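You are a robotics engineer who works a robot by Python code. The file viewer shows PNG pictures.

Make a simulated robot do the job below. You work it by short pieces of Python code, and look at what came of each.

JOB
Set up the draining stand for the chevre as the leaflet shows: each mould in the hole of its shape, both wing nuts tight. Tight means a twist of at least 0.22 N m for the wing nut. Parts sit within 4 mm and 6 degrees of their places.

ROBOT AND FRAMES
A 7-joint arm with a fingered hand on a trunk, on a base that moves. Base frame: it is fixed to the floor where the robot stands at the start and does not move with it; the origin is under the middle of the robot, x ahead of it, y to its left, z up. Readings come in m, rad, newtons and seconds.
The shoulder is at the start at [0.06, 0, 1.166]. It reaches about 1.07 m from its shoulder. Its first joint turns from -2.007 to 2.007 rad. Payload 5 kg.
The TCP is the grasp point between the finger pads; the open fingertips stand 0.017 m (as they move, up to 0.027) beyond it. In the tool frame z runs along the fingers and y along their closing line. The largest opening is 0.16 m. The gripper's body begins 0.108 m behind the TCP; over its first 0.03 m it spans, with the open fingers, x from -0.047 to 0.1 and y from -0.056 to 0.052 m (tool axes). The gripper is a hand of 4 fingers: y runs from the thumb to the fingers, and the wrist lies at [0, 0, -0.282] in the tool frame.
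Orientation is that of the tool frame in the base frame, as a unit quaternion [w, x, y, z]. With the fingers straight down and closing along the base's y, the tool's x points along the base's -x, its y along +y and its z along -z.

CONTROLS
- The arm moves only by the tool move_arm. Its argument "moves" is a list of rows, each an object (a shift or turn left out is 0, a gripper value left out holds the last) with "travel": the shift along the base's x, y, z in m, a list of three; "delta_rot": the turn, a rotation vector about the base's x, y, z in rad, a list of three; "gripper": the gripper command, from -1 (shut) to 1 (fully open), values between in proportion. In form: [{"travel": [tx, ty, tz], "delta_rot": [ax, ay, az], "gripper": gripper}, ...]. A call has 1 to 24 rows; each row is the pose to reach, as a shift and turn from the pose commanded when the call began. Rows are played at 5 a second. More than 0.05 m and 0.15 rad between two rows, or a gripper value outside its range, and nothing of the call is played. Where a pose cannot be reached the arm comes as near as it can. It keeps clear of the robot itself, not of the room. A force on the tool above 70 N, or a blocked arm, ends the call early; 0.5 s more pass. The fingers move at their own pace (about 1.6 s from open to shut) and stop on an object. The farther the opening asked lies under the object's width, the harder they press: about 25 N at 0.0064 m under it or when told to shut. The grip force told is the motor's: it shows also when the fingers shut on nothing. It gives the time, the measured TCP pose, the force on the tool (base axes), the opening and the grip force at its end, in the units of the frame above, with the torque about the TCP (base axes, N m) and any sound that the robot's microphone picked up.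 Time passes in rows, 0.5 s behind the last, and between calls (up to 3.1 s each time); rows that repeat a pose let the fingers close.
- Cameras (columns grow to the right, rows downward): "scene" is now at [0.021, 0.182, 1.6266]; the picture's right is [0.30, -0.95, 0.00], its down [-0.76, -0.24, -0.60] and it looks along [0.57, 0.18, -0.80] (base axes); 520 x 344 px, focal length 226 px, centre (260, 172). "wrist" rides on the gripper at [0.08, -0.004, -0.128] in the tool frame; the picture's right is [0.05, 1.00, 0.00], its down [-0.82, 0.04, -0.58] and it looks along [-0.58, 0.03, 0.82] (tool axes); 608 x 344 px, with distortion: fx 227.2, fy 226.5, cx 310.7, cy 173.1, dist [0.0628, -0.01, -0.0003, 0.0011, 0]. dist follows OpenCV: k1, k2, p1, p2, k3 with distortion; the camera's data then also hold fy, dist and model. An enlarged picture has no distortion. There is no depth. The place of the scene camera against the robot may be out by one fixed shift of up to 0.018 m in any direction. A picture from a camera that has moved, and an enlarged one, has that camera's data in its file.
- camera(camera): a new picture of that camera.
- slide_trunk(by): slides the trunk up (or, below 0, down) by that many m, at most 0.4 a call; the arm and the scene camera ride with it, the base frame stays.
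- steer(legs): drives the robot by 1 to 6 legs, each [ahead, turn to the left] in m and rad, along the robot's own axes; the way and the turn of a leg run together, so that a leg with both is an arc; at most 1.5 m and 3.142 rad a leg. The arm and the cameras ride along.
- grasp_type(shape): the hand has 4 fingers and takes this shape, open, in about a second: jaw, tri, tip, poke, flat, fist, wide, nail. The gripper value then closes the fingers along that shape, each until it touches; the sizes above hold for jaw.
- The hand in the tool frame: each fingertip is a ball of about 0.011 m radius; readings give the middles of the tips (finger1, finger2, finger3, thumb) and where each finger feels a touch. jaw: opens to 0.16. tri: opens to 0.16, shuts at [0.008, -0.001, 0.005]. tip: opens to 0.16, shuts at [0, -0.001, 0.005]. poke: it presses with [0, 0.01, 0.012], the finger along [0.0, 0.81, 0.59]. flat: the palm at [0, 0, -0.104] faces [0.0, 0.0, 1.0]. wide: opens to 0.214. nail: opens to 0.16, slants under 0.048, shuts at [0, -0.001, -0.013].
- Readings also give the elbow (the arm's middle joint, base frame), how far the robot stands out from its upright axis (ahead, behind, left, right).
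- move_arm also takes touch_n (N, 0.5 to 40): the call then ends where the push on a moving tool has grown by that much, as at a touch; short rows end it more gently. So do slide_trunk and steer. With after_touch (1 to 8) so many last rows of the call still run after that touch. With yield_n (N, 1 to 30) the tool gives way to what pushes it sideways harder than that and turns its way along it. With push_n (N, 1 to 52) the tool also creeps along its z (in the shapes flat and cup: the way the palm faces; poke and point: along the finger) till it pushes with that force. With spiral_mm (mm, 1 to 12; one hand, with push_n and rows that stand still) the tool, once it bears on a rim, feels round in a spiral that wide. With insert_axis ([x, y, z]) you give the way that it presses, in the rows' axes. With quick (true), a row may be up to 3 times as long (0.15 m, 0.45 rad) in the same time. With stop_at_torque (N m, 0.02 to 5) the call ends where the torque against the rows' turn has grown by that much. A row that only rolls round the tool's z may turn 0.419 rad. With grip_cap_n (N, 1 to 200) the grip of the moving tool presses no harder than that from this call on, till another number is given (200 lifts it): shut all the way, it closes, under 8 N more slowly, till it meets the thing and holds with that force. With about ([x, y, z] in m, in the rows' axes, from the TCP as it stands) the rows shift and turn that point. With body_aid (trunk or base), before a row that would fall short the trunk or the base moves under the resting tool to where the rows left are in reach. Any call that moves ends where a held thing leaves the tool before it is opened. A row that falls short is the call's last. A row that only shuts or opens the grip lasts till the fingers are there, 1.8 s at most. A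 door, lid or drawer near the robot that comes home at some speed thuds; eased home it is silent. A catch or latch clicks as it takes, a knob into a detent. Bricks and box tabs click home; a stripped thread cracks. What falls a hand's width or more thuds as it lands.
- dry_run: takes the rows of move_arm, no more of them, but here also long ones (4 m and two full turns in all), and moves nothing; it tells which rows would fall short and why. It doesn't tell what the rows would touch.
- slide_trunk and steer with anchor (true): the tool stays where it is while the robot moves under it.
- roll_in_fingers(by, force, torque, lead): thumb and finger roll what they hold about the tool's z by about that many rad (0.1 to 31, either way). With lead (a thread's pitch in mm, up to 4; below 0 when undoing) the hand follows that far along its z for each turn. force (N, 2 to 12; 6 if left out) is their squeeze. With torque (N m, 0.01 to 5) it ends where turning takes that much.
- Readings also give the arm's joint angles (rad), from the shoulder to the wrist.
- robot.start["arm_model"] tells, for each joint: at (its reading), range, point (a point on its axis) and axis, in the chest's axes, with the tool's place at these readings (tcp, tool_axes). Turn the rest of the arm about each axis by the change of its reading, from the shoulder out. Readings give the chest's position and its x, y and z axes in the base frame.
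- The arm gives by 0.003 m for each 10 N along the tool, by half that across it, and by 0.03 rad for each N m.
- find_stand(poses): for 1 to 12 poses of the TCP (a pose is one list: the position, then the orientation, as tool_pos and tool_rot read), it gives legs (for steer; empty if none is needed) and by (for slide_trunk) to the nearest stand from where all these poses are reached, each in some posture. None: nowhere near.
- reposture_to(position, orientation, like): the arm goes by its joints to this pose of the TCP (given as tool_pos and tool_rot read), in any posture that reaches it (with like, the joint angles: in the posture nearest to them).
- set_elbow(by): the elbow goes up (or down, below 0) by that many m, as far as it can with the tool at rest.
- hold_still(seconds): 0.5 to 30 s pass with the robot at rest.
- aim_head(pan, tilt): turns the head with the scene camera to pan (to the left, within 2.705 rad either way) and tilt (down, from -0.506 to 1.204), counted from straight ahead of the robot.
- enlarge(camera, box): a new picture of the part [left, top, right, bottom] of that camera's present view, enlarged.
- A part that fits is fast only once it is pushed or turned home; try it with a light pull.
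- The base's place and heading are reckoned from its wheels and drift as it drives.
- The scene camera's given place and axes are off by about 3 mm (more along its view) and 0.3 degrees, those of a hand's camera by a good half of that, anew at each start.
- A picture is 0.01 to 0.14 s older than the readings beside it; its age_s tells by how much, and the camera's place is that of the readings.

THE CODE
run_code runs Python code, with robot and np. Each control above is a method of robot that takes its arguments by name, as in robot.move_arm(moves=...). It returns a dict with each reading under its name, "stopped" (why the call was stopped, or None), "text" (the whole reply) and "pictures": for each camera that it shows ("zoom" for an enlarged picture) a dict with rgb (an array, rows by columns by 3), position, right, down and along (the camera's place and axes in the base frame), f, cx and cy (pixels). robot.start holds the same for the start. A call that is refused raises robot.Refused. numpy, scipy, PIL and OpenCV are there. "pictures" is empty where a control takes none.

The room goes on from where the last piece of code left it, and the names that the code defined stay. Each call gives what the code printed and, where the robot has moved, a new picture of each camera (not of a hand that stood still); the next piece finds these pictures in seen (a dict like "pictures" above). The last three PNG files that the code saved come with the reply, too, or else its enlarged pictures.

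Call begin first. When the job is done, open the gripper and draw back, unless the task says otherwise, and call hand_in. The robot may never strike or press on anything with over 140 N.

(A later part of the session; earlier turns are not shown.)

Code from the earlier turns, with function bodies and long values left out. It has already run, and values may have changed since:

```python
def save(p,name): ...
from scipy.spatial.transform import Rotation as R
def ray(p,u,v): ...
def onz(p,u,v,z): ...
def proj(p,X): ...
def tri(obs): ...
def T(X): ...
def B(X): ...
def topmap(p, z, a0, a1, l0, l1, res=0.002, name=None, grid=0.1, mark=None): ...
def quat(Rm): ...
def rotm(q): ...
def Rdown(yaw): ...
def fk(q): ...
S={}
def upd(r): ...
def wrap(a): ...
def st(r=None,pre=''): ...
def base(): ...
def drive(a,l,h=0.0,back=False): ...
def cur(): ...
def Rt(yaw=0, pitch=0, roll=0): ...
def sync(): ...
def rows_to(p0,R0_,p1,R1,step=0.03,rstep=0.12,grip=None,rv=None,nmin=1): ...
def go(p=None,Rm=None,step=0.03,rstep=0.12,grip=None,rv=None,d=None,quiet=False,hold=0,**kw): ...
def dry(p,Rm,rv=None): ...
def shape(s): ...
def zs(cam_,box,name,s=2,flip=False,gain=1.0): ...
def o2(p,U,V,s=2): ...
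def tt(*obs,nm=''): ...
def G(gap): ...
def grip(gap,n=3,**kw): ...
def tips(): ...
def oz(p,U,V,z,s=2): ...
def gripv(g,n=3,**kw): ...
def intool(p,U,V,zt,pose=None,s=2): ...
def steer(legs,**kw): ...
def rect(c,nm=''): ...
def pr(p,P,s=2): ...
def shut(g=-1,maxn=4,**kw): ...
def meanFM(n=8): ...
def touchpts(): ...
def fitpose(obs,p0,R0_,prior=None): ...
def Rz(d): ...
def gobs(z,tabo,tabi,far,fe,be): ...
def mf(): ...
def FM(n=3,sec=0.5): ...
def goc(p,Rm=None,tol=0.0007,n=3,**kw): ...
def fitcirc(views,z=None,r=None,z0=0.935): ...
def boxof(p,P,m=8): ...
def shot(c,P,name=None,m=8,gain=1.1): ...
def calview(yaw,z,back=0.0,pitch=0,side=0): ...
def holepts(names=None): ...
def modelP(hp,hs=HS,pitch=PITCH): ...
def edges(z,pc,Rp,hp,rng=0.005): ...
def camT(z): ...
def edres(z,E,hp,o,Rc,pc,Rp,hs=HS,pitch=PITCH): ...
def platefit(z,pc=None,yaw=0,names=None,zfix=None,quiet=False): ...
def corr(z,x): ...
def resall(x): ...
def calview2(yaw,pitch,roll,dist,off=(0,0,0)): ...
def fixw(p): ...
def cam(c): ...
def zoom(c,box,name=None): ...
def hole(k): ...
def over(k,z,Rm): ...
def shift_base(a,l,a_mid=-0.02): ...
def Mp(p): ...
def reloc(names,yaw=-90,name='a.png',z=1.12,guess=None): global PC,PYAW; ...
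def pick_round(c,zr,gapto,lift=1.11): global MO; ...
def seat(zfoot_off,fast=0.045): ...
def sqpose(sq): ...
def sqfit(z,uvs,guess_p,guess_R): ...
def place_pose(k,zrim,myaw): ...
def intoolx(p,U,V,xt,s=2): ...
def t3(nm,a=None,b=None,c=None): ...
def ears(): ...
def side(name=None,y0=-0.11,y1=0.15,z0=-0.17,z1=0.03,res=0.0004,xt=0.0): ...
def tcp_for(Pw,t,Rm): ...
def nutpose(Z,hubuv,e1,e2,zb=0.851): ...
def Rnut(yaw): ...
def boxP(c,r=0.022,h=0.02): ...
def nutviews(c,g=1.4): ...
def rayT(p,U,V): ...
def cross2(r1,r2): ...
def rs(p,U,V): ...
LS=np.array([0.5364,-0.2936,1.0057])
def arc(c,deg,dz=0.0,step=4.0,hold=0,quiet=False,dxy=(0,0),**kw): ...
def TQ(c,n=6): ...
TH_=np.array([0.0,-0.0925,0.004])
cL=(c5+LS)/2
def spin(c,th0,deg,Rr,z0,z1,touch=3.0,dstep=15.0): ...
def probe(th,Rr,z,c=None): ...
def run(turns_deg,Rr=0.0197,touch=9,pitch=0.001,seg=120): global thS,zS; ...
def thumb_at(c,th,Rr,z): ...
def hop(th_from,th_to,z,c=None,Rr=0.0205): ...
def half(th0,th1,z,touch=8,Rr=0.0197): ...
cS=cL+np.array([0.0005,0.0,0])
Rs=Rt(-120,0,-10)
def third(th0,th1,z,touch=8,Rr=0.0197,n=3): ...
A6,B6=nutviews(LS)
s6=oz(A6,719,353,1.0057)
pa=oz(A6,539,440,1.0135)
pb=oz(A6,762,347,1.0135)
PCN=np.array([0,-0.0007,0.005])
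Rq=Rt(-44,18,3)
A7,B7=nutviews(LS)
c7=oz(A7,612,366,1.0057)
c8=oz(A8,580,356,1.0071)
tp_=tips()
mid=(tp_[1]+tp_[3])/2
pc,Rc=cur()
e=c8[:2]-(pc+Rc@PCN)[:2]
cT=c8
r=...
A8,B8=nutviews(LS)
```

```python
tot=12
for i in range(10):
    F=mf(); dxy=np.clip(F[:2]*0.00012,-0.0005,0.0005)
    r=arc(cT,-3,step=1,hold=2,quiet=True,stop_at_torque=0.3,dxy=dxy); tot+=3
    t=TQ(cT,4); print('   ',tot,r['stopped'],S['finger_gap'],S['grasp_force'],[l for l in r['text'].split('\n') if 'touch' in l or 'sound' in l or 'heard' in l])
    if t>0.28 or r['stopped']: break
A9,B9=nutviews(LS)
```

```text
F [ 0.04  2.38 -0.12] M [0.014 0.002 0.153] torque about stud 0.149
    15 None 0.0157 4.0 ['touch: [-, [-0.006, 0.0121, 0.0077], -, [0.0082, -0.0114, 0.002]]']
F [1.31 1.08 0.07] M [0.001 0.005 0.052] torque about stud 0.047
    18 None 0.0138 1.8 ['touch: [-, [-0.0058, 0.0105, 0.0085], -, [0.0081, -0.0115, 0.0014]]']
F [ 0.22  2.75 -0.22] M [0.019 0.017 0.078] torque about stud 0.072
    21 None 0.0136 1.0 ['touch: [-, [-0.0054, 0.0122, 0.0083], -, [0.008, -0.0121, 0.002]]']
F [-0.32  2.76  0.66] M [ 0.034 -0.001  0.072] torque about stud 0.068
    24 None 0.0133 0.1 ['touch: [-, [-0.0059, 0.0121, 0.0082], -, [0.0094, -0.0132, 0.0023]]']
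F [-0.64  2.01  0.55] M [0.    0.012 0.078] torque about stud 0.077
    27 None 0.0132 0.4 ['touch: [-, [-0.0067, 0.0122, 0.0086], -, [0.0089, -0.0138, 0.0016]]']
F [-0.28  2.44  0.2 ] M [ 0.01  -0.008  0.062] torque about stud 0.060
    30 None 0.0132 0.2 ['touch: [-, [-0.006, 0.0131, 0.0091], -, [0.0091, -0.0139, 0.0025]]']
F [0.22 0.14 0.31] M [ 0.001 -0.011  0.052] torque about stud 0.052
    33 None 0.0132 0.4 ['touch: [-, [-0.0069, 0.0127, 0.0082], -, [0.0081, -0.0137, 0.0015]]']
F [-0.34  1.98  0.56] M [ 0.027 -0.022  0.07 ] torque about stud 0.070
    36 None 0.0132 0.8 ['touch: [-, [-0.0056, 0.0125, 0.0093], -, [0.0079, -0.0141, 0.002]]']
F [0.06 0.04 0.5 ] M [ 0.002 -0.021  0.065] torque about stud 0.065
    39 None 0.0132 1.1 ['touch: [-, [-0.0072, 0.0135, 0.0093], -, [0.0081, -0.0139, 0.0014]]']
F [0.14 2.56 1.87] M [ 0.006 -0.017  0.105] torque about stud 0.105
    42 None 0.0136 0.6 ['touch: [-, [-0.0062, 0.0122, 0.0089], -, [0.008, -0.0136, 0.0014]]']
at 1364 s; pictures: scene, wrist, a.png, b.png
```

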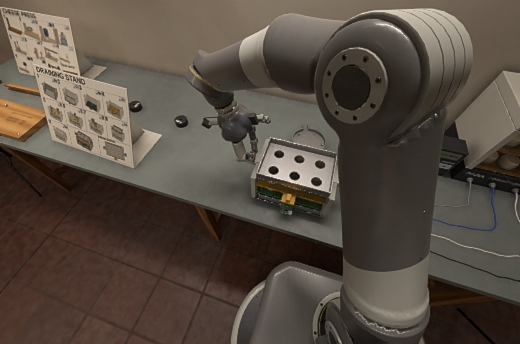

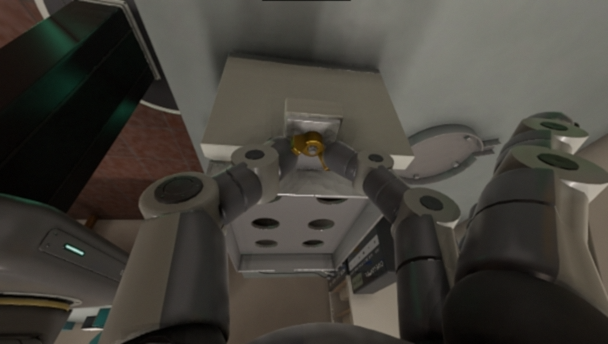

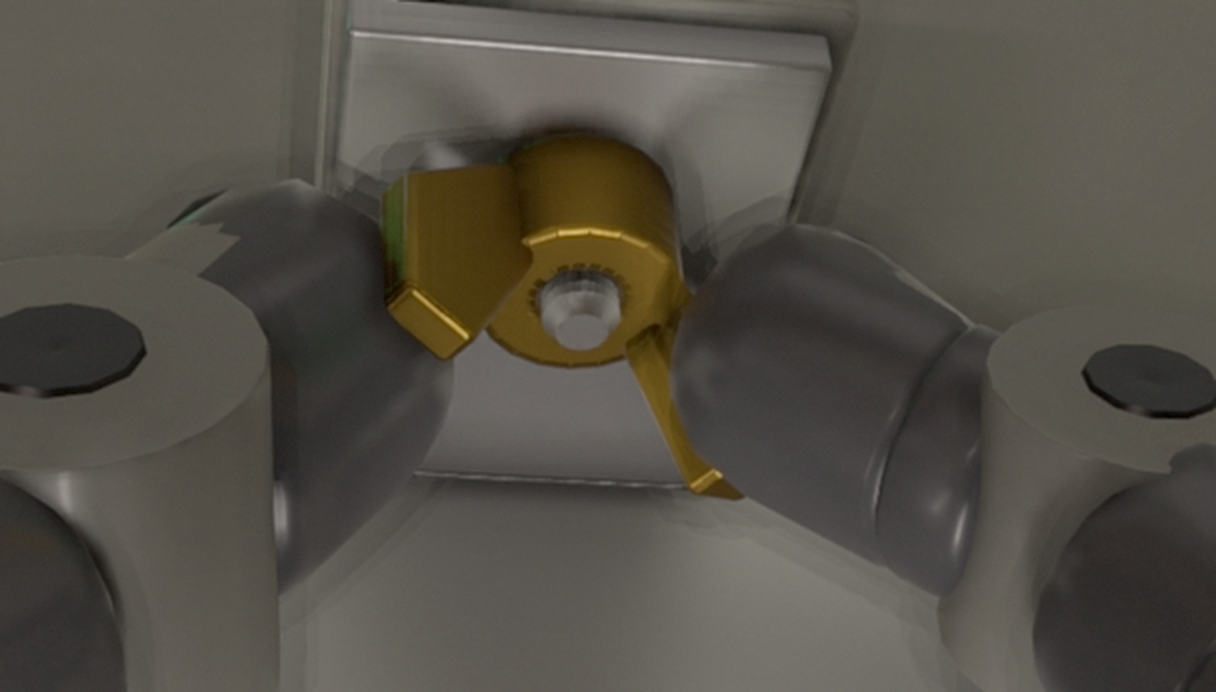

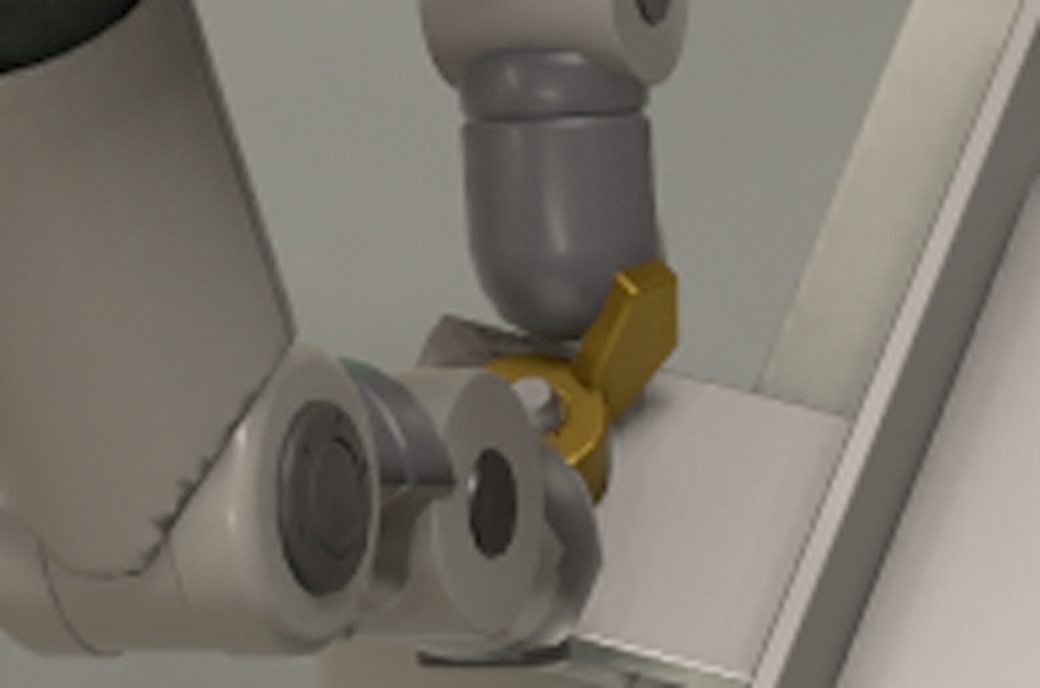

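```python
print(S.keys())
for i in range(9):
    F=mf(); dxy=np.clip(F[:2]*0.00012,-0.0005,0.0005)
    r=arc(cT,-4,step=1,hold=2,quiet=True,stop_at_torque=0.3,dxy=dxy,dz=float(np.clip(F[2]*0.0002,-0.0003,0.0004))); tot+=4
    ex=[l for l in r['text'].split('\n') if not l.startswith(('t:','tool_','force','moment','finger','grasp_f','shape','joint','elbow','trunk','robot x','stands','chest','head','mean f'))]
    t=TQ(cT,4); print('   ',tot,r['stopped'],S['finger_gap'],S['grasp_force'],ex)
    if t>0.28 or r['stopped']: break
A9,B9=nutviews(LS)
```

```text
dict_keys(['stopped', 'text', 't', 'tool_pos', 'tool_rot', 'force', 'mean force', 'moment', 'finger_gap', 'grasp_force', 'shape', 'fingertips', 'joint angles', 'elbow', 'trunk travel left (down, up)', 'robot x, y, heading', 'stands out', 'chest position', 'chest axes', 'head pan, tilt', "joints allow a turn about the tool's z of", 'touch', 'stopped in row 7', 'stopped in row 13', 'stopped in row 10', 'stopped in row 11', 'stopped in row 15', 'stopped in row 9', 'out of reach, approached as far as the arm can', 'stopped in row 12', 'stopped in row 16', 'stopped in row 6', 'stopped in row 5', 'stopped in row 3', 'stopped in row 24', 'stopped in row 22'])
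F [-0.03  2.1   0.25] M [0.021 0.006 0.075] torque about stud 0.076
    46 None 0.0135 0.8 ['touch: [-, [-0.0074, 0.0133, 0.0101], -, [0.0079, -0.0145, 0.0036]]']
F [-0.22 -0.21  0.06] M [ 0.017 -0.007  0.14 ] torque about stud 0.141
    50 None 0.0136 0.4 ['touch: [-, [-0.0076, 0.0128, 0.0092], -, [0.0079, -0.0142, 0.0028]]']
F [-0.19  2.85  0.37] M [ 0.001 -0.007  0.202] torque about stud 0.206
    54 None 0.0138 0.9 ['touch: [-, [-0.0058, 0.0131, 0.0088], -, [0.0085, -0.0145, 0.0029]]']
F [-0.4  -0.28  0.76] M [0.01  0.024 0.3  ] torque about stud 0.302
    58 None 0.0143 0.4 ['touch: [-, [-0.0054, 0.0151, 0.0092], -, [0.007, -0.0153, 0.0034]]']
at 1377 s; pictures: scene, wrist, a.png, b.png
```

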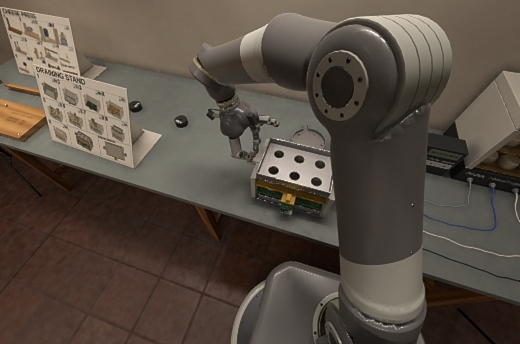

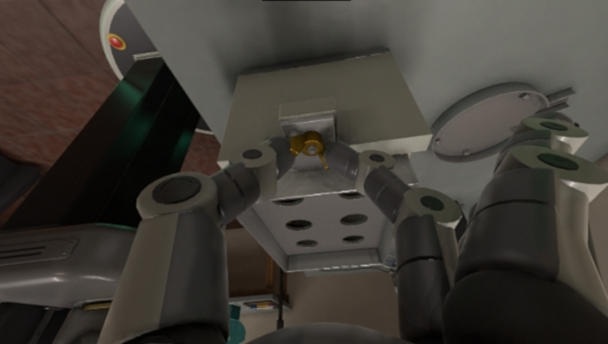

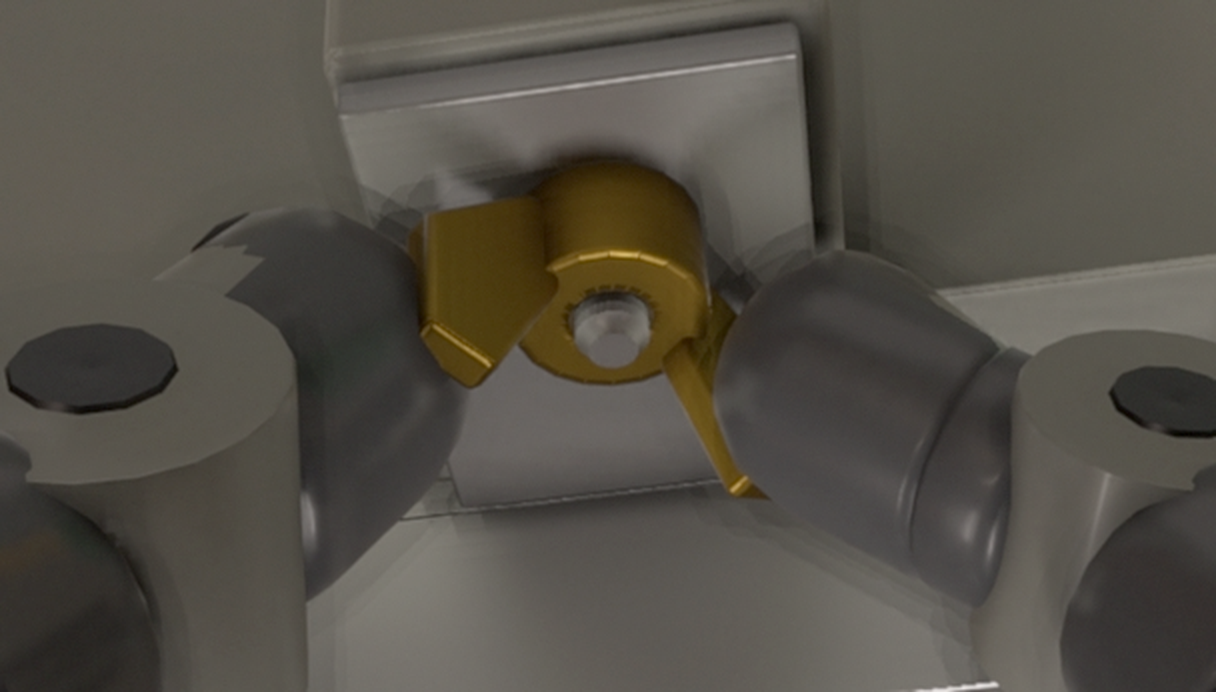

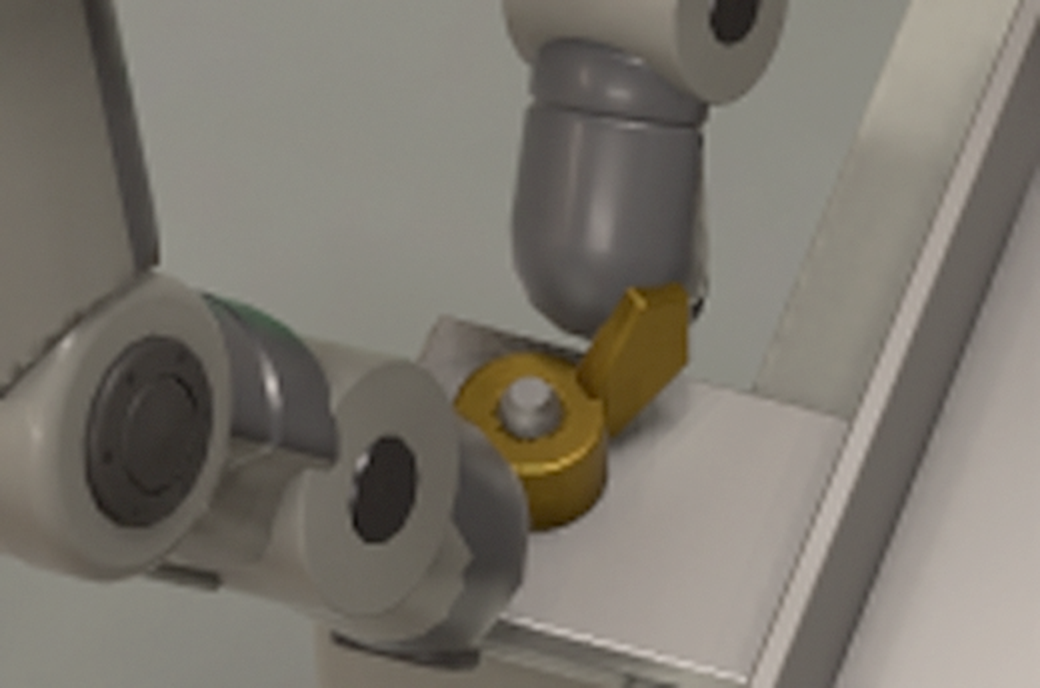

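```python
TQ(cT,8)
for i in range(3):
    F=mf(); dxy=np.clip(F[:2]*0.00012,-0.0005,0.0005)
    r=arc(cT,-1.7,step=0.6,hold=2,quiet=True,stop_at_torque=0.15,dxy=dxy); tot+=1.7
    ex=[l for l in r['text'].split('\n') if not l.startswith(('t:','tool_','force','moment','finger','grasp_f','shape','joint','elbow','trunk','robot x','stands','chest','head','mean f'))]
    t=TQ(cT,6); print('   ',tot,r['stopped'],S['finger_gap'],S['grasp_force'],ex)
    if t>0.345 or r['stopped']: break
A10,B10=nutviews(LS)
```

```text
F [-0.61 -0.43  0.59] M [0.005 0.02  0.304] torque about stud 0.306
F [-0.71  2.3   0.61] M [0.009 0.038 0.315] torque about stud 0.319
    59.7 None 0.0143 0.7 ['touch: [-, [-0.0061, 0.0154, 0.0091], -, [0.0065, -0.0153, 0.0035]]']
F [-0.37  2.54  0.52] M [0.02  0.004 0.32 ] torque about stud 0.323
    61.400000000000006 None 0.0142 1.1 ['touch: [-, [-0.0062, 0.015, 0.009], -, [0.0078, -0.0161, 0.0041]]']
F [-1.32 -0.73  0.03] M [0.003 0.023 0.335] torque about stud 0.341
    63.10000000000001 None 0.015 3.2 ['touch: [-, [-0.0069, 0.0149, 0.0094], -, [0.0063, -0.0173, 0.0034]]']
at 1394 s; pictures: scene, wrist, a.png, b.png
```

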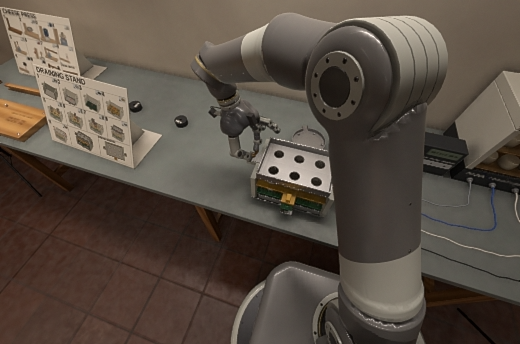

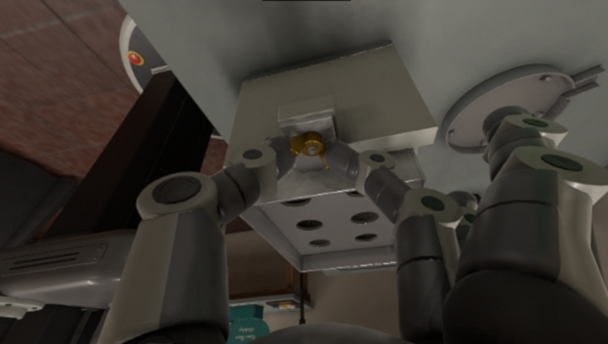

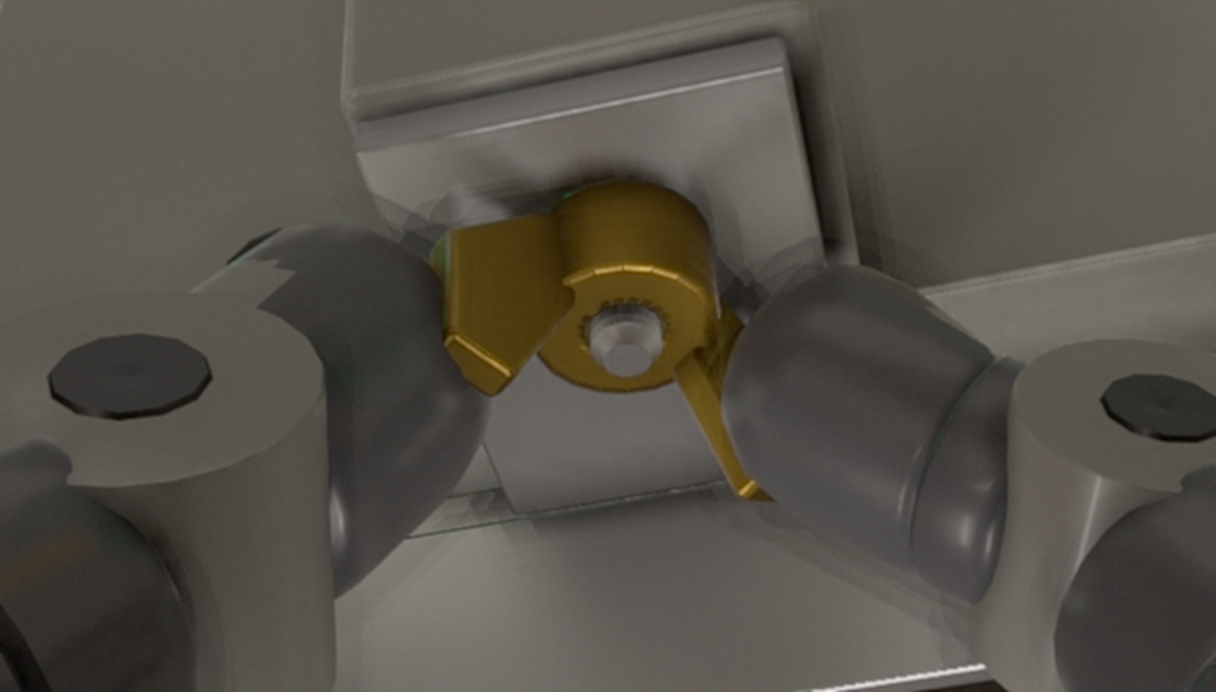

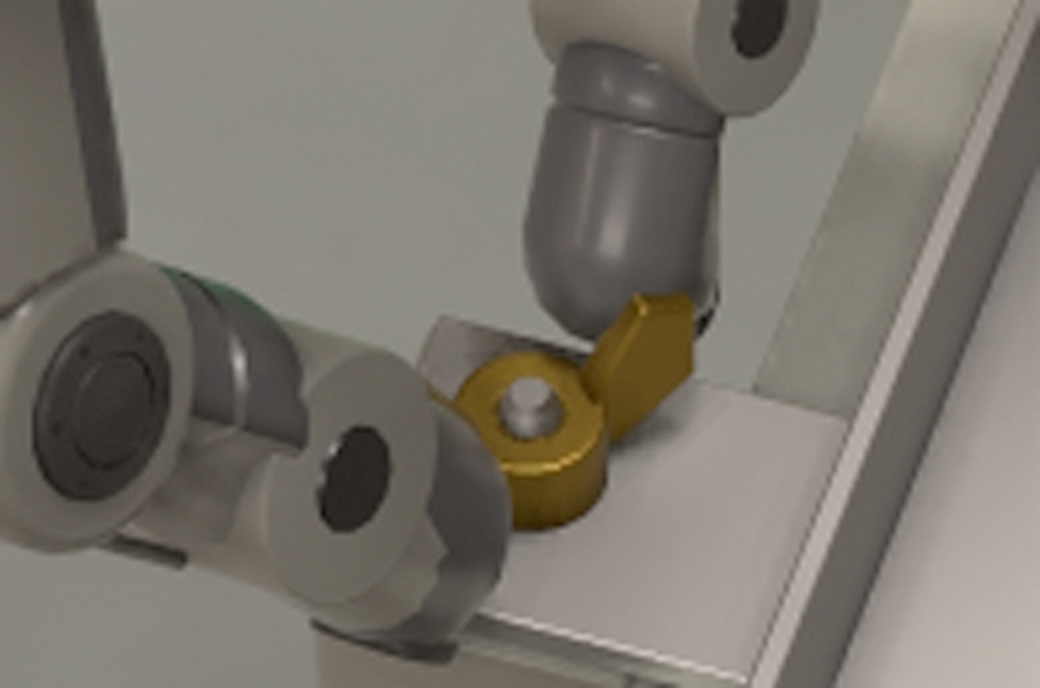

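```python
for i in range(4):
    F=mf(); dxy=np.clip(F[:2]*0.00012,-0.0005,0.0005)
    r=arc(cT,-1.7,step=0.6,hold=2,quiet=True,stop_at_torque=0.15,dxy=dxy); tot+=1.7
    ex=[l for l in r['text'].split('\n') if not l.startswith(('t:','tool_','force','moment','finger','grasp_f','shape','joint','elbow','trunk','robot x','stands','chest','head','mean f'))]
    t=TQ(cT,6); print('   ',tot,r['stopped'],S['finger_gap'],S['grasp_force'],ex)
    if t>0.375 or t<0.28 or r['stopped']: break
A11,B11=nutviews(LS)
```

```text
F [-1.31 -0.36  0.36] M [-0.021 -0.002  0.237] torque about stud 0.244
    64.80000000000001 None 0.015 4.0 ['touch: [-, [-0.0059, 0.0137, 0.0075], -, [0.0077, -0.0145, 0.0032]]']
at 1398 s; pictures: scene, wrist, a.png, b.png
```

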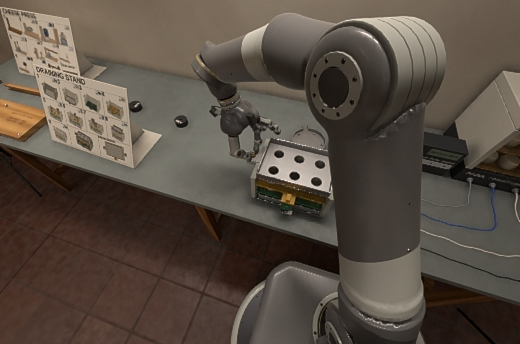

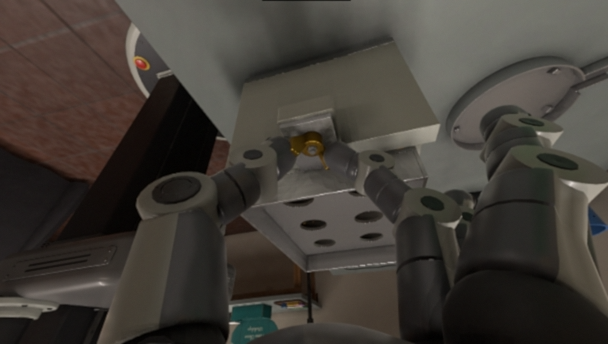

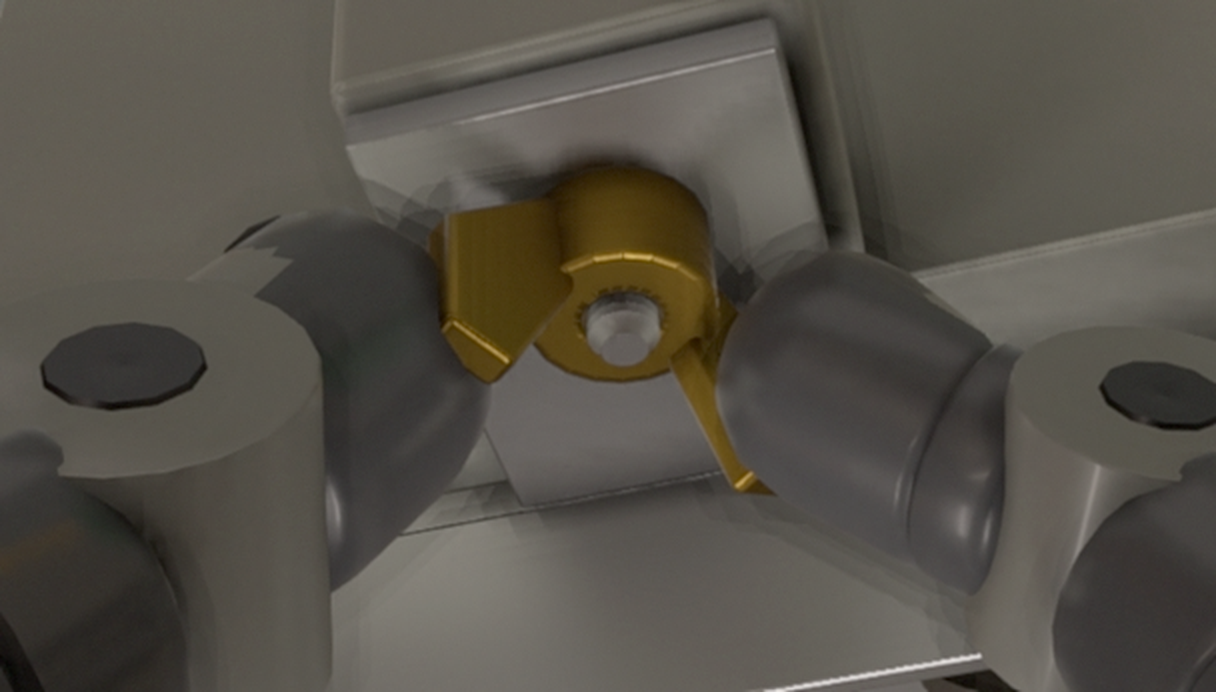

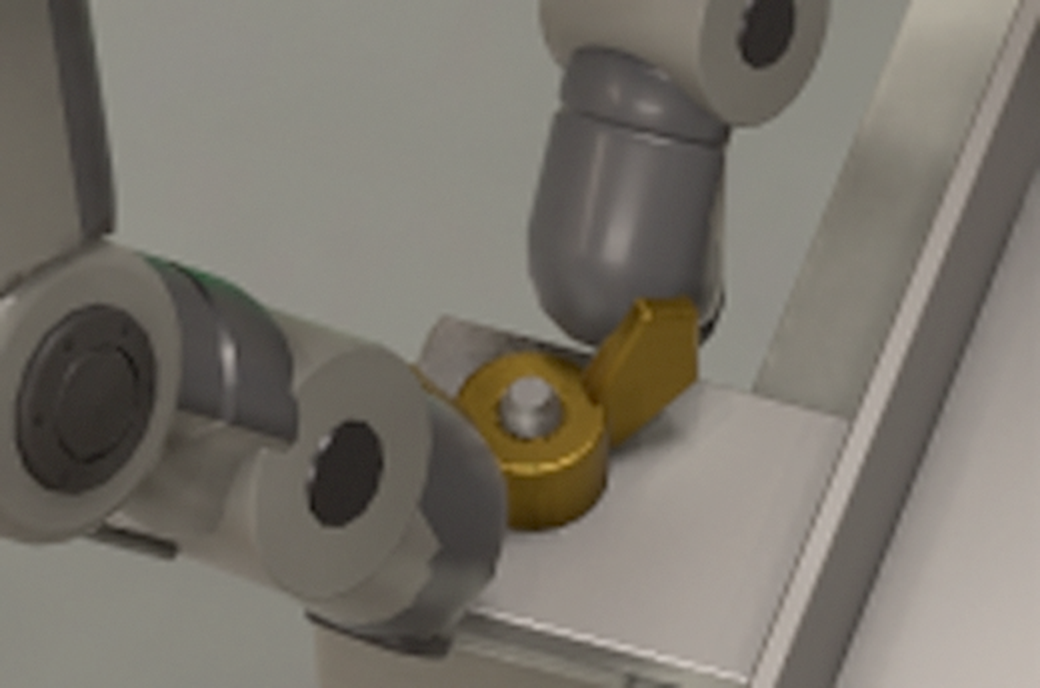

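```python
grip(0.011,n=4,grip_cap_n=7)
TQ(cT,6)
for i in range(5):
    F=mf(); dxy=np.clip(F[:2]*0.00012,-0.0005,0.0005)
    r=arc(cT,-1.7,step=0.6,hold=2,quiet=True,stop_at_torque=0.15,dxy=dxy); tot+=1.7
    ex=[l for l in r['text'].split('\n') if not l.startswith(('t:','tool_','force','moment','finger','grasp_f','shape','joint','elbow','trunk','robot x','stands','chest','head','mean f'))]
    t=TQ(cT,5); print('   ',tot,r['stopped'],S['finger_gap'],S['grasp_force'],ex)
    if t>0.36 or r['stopped']: break
A12,B12=nutviews(LS)
```

```text
t=1399 T [ 0.5363 -0.2909  1.0169] rv [ -14.7  -15.6 -107.3] F [-1.1 -0.1 -0.5] M [-0.03 -0.01  0.34] gap 0.0154 gf 6.8 stop: None
    mean force: [-0.78, -1.37, 0.04] | touch: [-, [-0.0065, 0.0137, 0.0075], [-0.03, 0.0884, 0.012], [0.0066, -0.0142, 0.0019]] | joints allow a turn about the tool's z of: [2.269, -4.014]
   tips [[0.0307, 0.0954, 0.0041], [0.0004, 0.0177, 0.0068], [-0.03, 0.0956, 0.0038], [0.0, -0.0217, 0.0031]]
F [-1.66 -0.48 -0.02] M [-0.012 -0.029  0.285] torque about stud 0.294
F [-1.08  2.14  0.25] M [-0.024 -0.04   0.416] torque about stud 0.422
    66.50000000000001 None 0.0153 6.9 ['touch: [-, [-0.0053, 0.0137, 0.0078], [-0.0283, 0.0905, 0.0112], [0.0078, -0.0147, 0.0029]]']
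at 1406 s; pictures: scene, wrist, a.png, b.png
```

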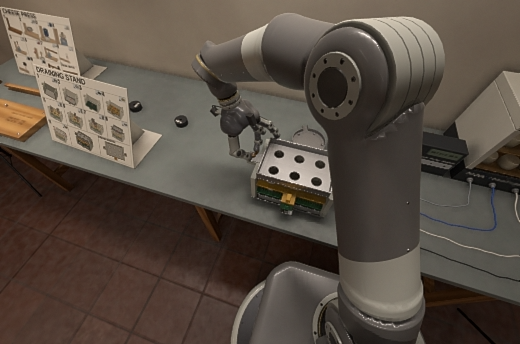

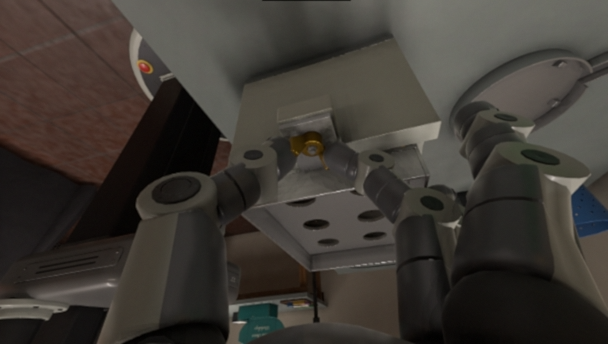

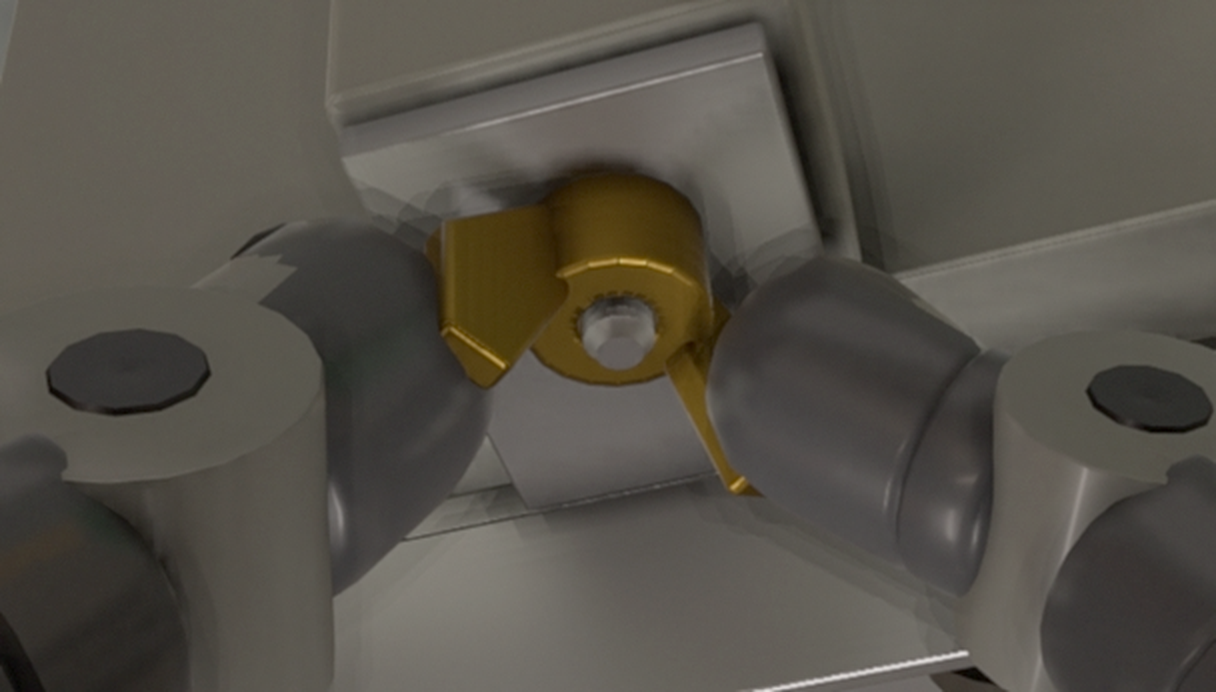

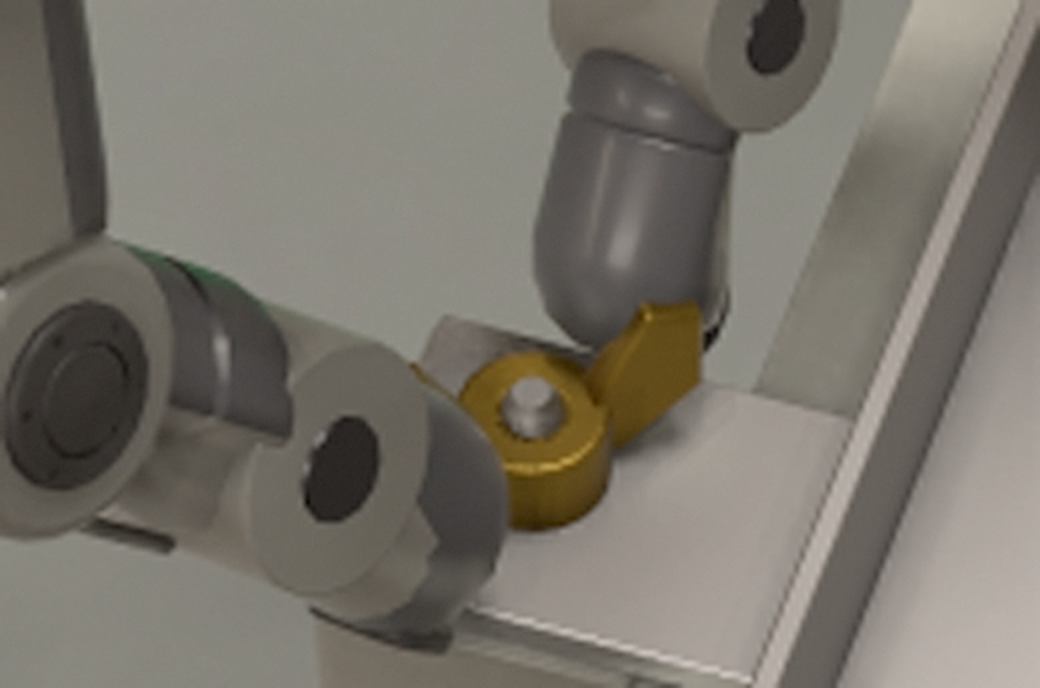

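```python
print(touchpts())
grip(0.019,n=3)
arc(cT,5,step=1,hold=1)
pc,Rc=cur(); pin=pc+Rc@PCN
Rn=Rc@R.from_rotvec([np.radians(-5),0,0]).as_matrix()
print('finger3 z before/after',(pc+Rc@[-0.03,0.0956,0.004])[2],(pin-Rn@PCN+Rn@[-0.03,0.0956,0.004])[2])
sync()
go(pin-Rn@PCN+[0,0,0.0008],Rn,step=0.001,rstep=0.02,touch_n=3,hold=2)
print(tips())
grip(0.010,n=4,grip_cap_n=7)
TQ(cT,5)
A13,B13=nutviews(LS)
```

```text
[None, array([ 0.547 , -0.304 ,  1.0121]), array([ 0.612 , -0.3507,  1.0208]), array([ 0.5239, -0.2814,  1.0104])]
 t=1407 T [ 0.5366 -0.2907  1.017 ] rv [ -14.8  -15.6 -109.3] F [-0.3  1.4  0.6] M [0.  0.  0.1] gap 0.0187 gf 0.0 stop: None
    mean force: [-1.57, 1.13, 0.23] | touch: [-, [-0.0075, 0.0155, 0.009], [-0.0287, 0.0913, 0.012], [0.0057, -0.0153, 0.0036]] | joints allow a turn about the tool's z of: [2.269, -4.014]
   tips [[0.0307, 0.0935, 0.0042], [0.001, 0.0195, 0.0077], [-0.0303, 0.0957, 0.0043], [0.0006, -0.0239, 0.0053]]
 t=1408 T [ 0.538  -0.2935  1.0176] rv [ -14.1  -15.9 -104.7] F [-1.2  0.2  0. ] M [-0.01 -0.06  0.02] gap 0.0185 gf 0.1 stop: None
    touch: [-, [-0.0084, 0.0149, 0.0091], -, [0.0096, -0.0149, 0.0022]] | joints allow a turn about the tool's z of: [2.269, -4.014]
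finger3 z before/after 1.029033220596618 1.0369644038683707
 t=1410 T [ 0.5373 -0.2917  1.0181] rv [ -10.7  -20.2 -103.7] F [0.9 0.  0.7] M [-0.01 -0.    0.03] gap 0.0169 gf 0.0 stop: None
    mean force: [0.22, 0.15, 0.21] | touch: [-, [-0.0085, 0.0139, 0.0084], -, -] | joints allow a turn about the tool's z of: [2.269, -4.014]
[[ 0.6357 -0.2869  1.0179]
 [ 0.5573 -0.299   1.0144]
 [ 0.6216 -0.3428  1.0385]
 [ 0.5149 -0.2882  1.0099]]
 t=1411 T [ 0.5374 -0.2917  1.0178] rv [ -10.7  -20.2 -103.4] F [ 0.4 -0.1 -0.2] M [0.01 0.07 0.18] gap 0.0143 gf 7.3 stop: None
    mean force: [0.33, 0.04, -0.07] | touch: [-, [-0.0055, 0.0125, 0.0082], -, [0.0077, -0.0144, 0.0016]] | joints allow a turn about the tool's z of: [2.269, -4.014]
   tips [[0.0303, 0.0988, 0.0022], [-0.0003, 0.0171, 0.0061], [-0.0302, 0.098, 0.0036], [0.0001, -0.0203, 0.0043]]
F [ 0.15 -0.22 -0.07] M [-0.001  0.011  0.164] torque about stud 0.163
at 1414 s; pictures: scene, wrist, a.png, b.png
```

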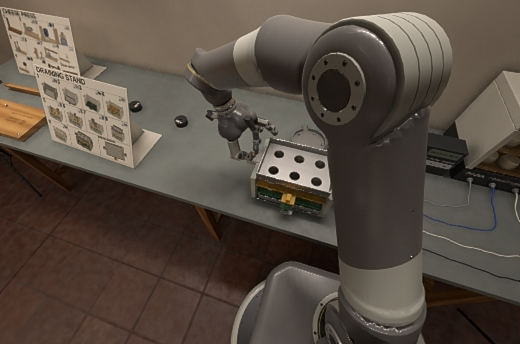

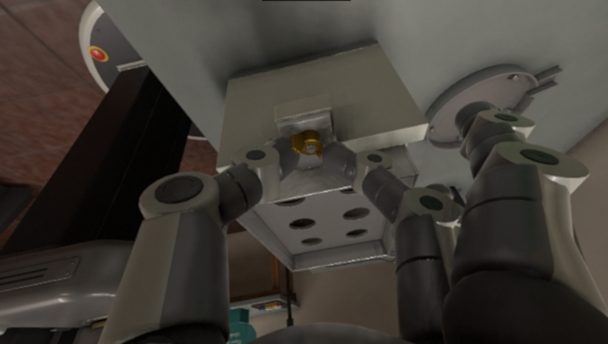

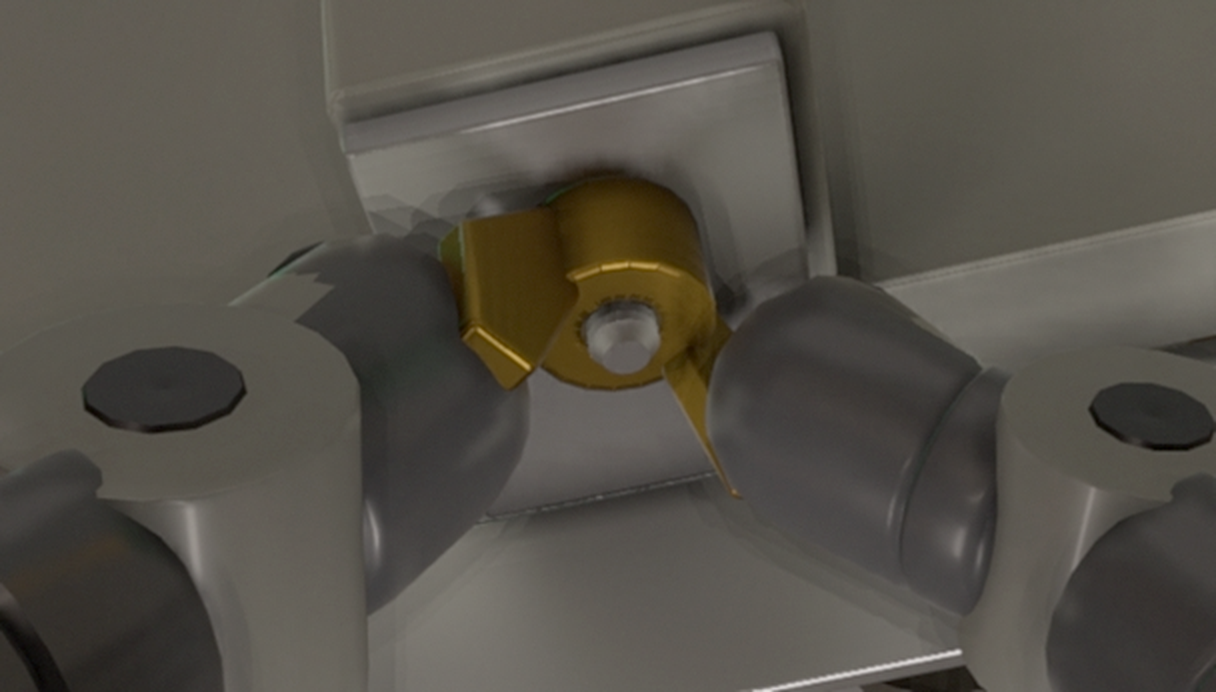

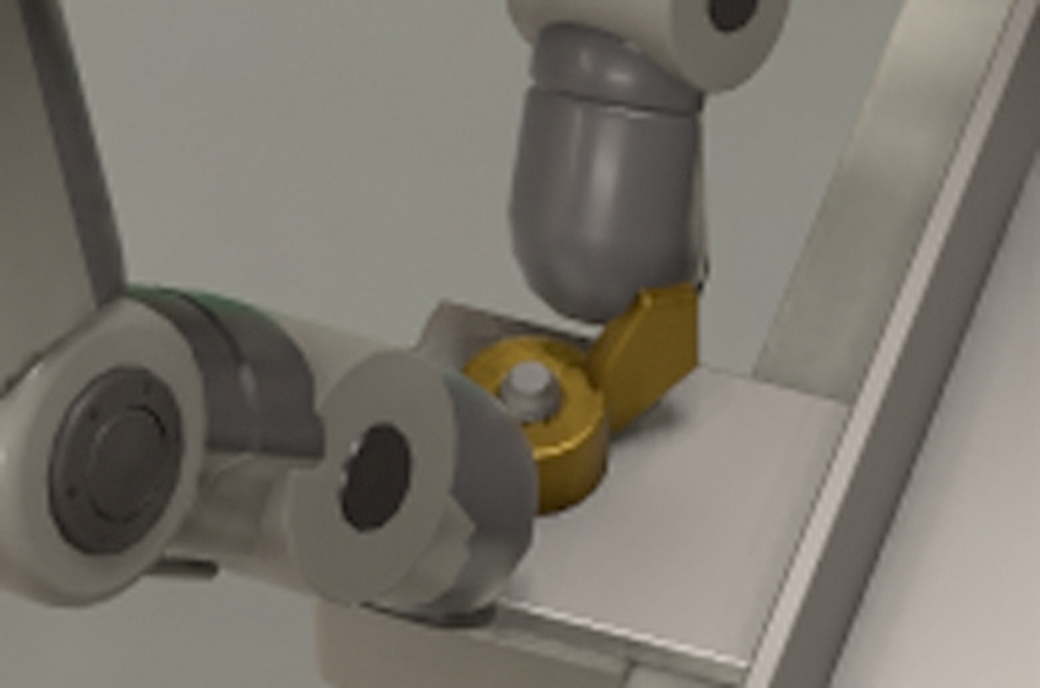

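```python
def twist(c,nmax,stepdeg,target):
    for i in range(nmax):
        F=mf(); dxy=np.clip(F[:2]*0.00012,-0.0005,0.0005)
        r=arc(c,-stepdeg,step=max(0.6,stepdeg/5),hold=2,quiet=True,stop_at_torque=0.25,dxy=dxy,dz=float(np.clip(F[2]*0.00015,-0.0003,0.0003)))
        ex=[l for l in r['text'].split('\n') if not l.startswith(('t:','tool_','force','moment','finger','grasp_f','shape','joint','elbow','trunk','robot x','stands','chest','head','mean f'))]
        t=TQ(c,5); y=cur()[1][:,1]; print('    line %.1f'%np.degrees(np.arctan2(y[1],y[0])),r['stopped'],S['finger_gap'],S['grasp_force'],ex)
        if t>target or r['stopped']: break
    return t
twist(cT,7,1.6,0.355)
A14,B14=nutviews(LS)
```

```text
F [ 0.01 -0.62  0.22] M [-0.019  0.025  0.242] torque about stud 0.241
    line -14.7 None 0.0143 7.3 ['touch: [-, [-0.0064, 0.0132, 0.0092], -, [0.0079, -0.0141, 0.0028]]']
F [-0.2  -0.8  -0.05] M [0.043 0.048 0.318] torque about stud 0.318
    line -16.1 None 0.0143 6.8 ['touch: [-, [-0.0055, 0.0135, 0.0105], -, [0.0092, -0.0135, 0.0031]]']
F [ 0.2  -0.65  0.07] M [-0.011  0.037  0.318] torque about stud 0.316
    line -17.4 None 0.0143 6.9 ['touch: [-, [-0.0062, 0.0123, 0.0076], -, [0.008, -0.0151, 0.0026]]']
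F [-0.54 -0.57  0.  ] M [-0.005  0.029  0.35 ] torque about stud 0.352
    line -19.2 None 0.0143 6.8 ['touch: [-, [-0.0059, 0.0137, 0.0079], -, [0.0079, -0.0148, 0.0024]]']
F [-0.51  2.26 -0.28] M [0.014 0.053 0.372] torque about stud 0.377
    line -20.7 None 0.0142 6.8 ['touch: [-, [-0.006, 0.013, 0.0077], -, [0.0078, -0.0158, 0.003]]']
at 1432 s; pictures: scene, wrist, a.png, b.png
```

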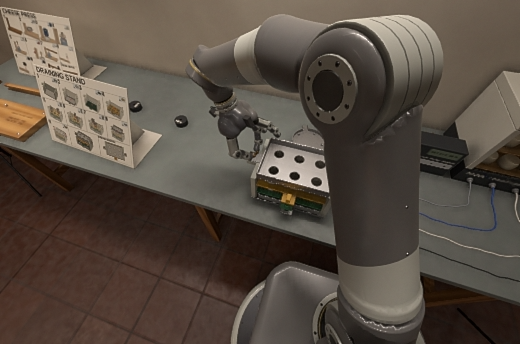

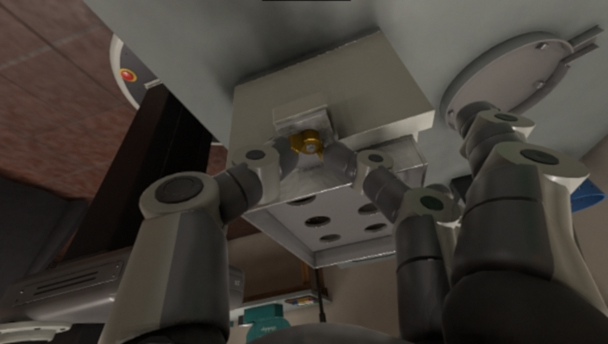

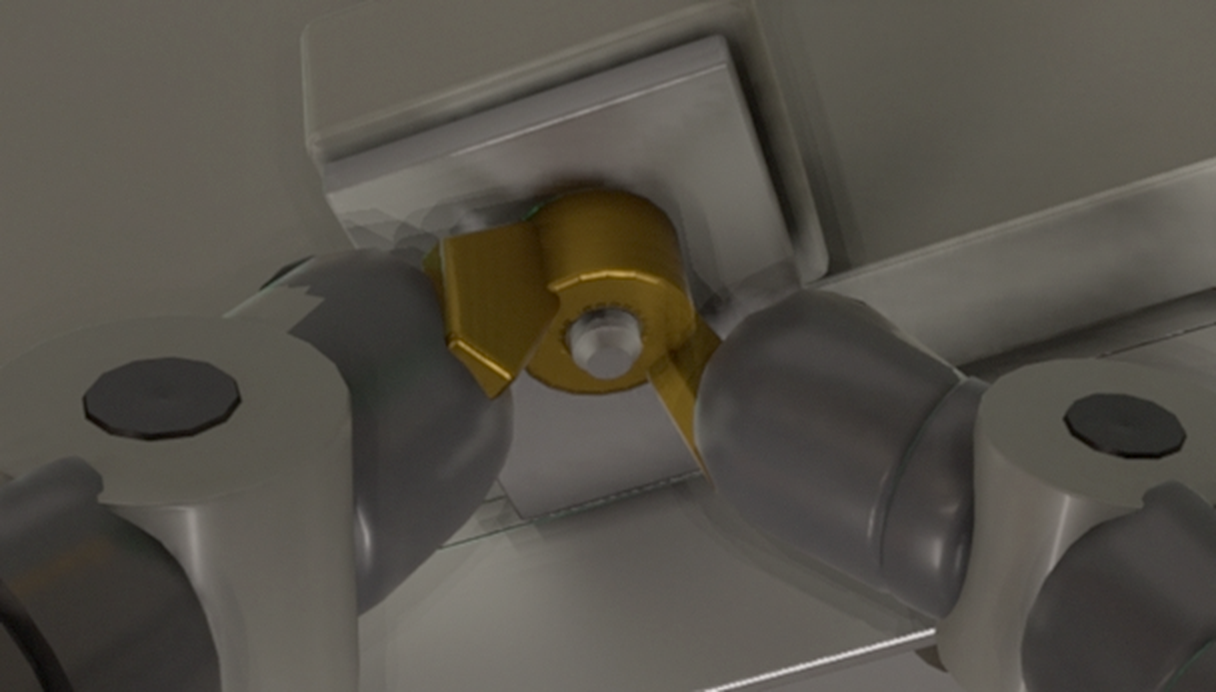

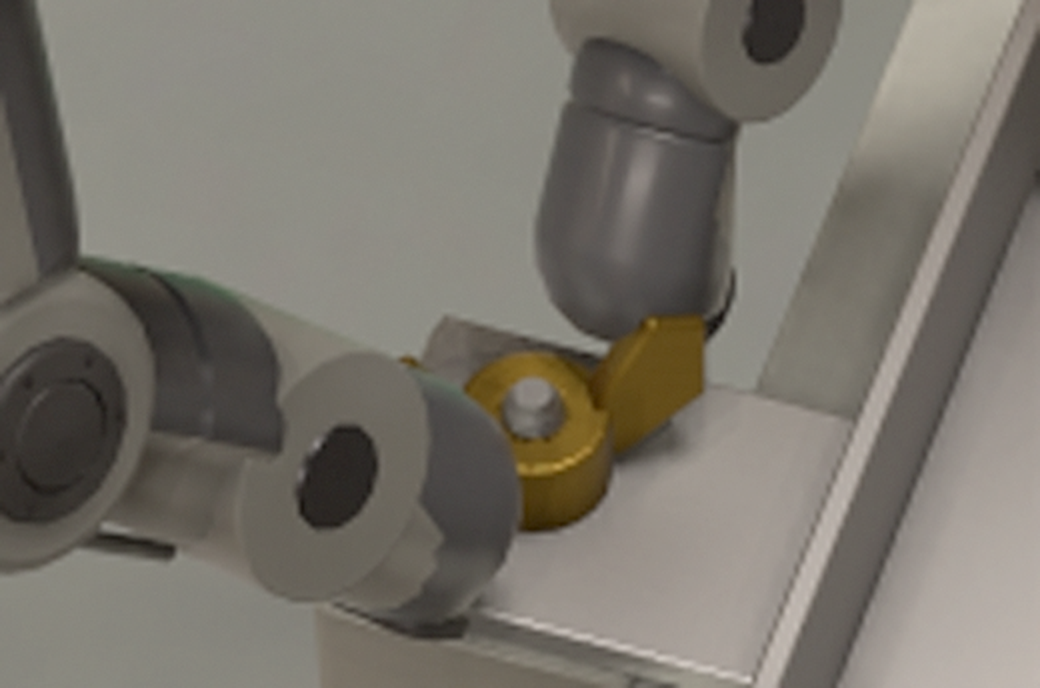

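```python
grip(0.019,n=3)
arc(cT,5,step=1,hold=1)
r=go(d=[0,0.001,0.03],step=0.003,touch_n=2.5)
go(d=[0,0.0,0.06],step=0.015)
A15,B15=nutviews(LS)
```

```text
t=1433 T [ 0.5366 -0.2934  1.0194] rv [ -12.4  -20.1 -111.1] F [2.1 1.8 0.8] M [ 0.02 -0.02  0.04] gap 0.0186 gf 0.1 stop: None
    mean force: [-1.15, 1.8, -1.61] | touch: [-, [-0.0065, 0.0147, 0.0087], -, [0.0094, -0.0158, 0.0019]] | joints allow a turn about the tool's z of: [2.094, -4.189]
   tips [[0.0299, 0.0953, 0.0052], [-0.0003, 0.0197, 0.0062], [-0.0304, 0.0952, 0.0055], [0.0003, -0.0226, 0.0046]]
 t=1435 T [ 0.5361 -0.2919  1.0198] rv [ -11.6  -20.4 -106.7] F [ 0.8  0.5 -0.7] M [0.   0.02 0.  ] gap 0.018 gf 0.1 stop: None
    touch: [-, [-0.0073, 0.013, 0.0085], -, -] | joints allow a turn about the tool's z of: [2.269, -4.014]
 t=1438 T [ 0.5368 -0.2928  1.0481] rv [ -11.6  -20.4 -106.7] F [ 0.4  0.5 -0.1] M [0.01 0.01 0.01] gap 0.0205 gf 0.1 stop: None
    joints allow a turn about the tool's z of: [2.269, -4.014]
 t=1440 T [ 0.5364 -0.291   1.1098] rv [ -11.3  -20.2 -106.8] F [1.2 0.4 0.3] M [ 0.02 -0.02 -0.02] gap 0.0205 gf 0.1 stop: None
    joints allow a turn about the tool's z of: [2.269, -3.84]
at 1440 s; pictures: scene, wrist, a.png, b.png
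```

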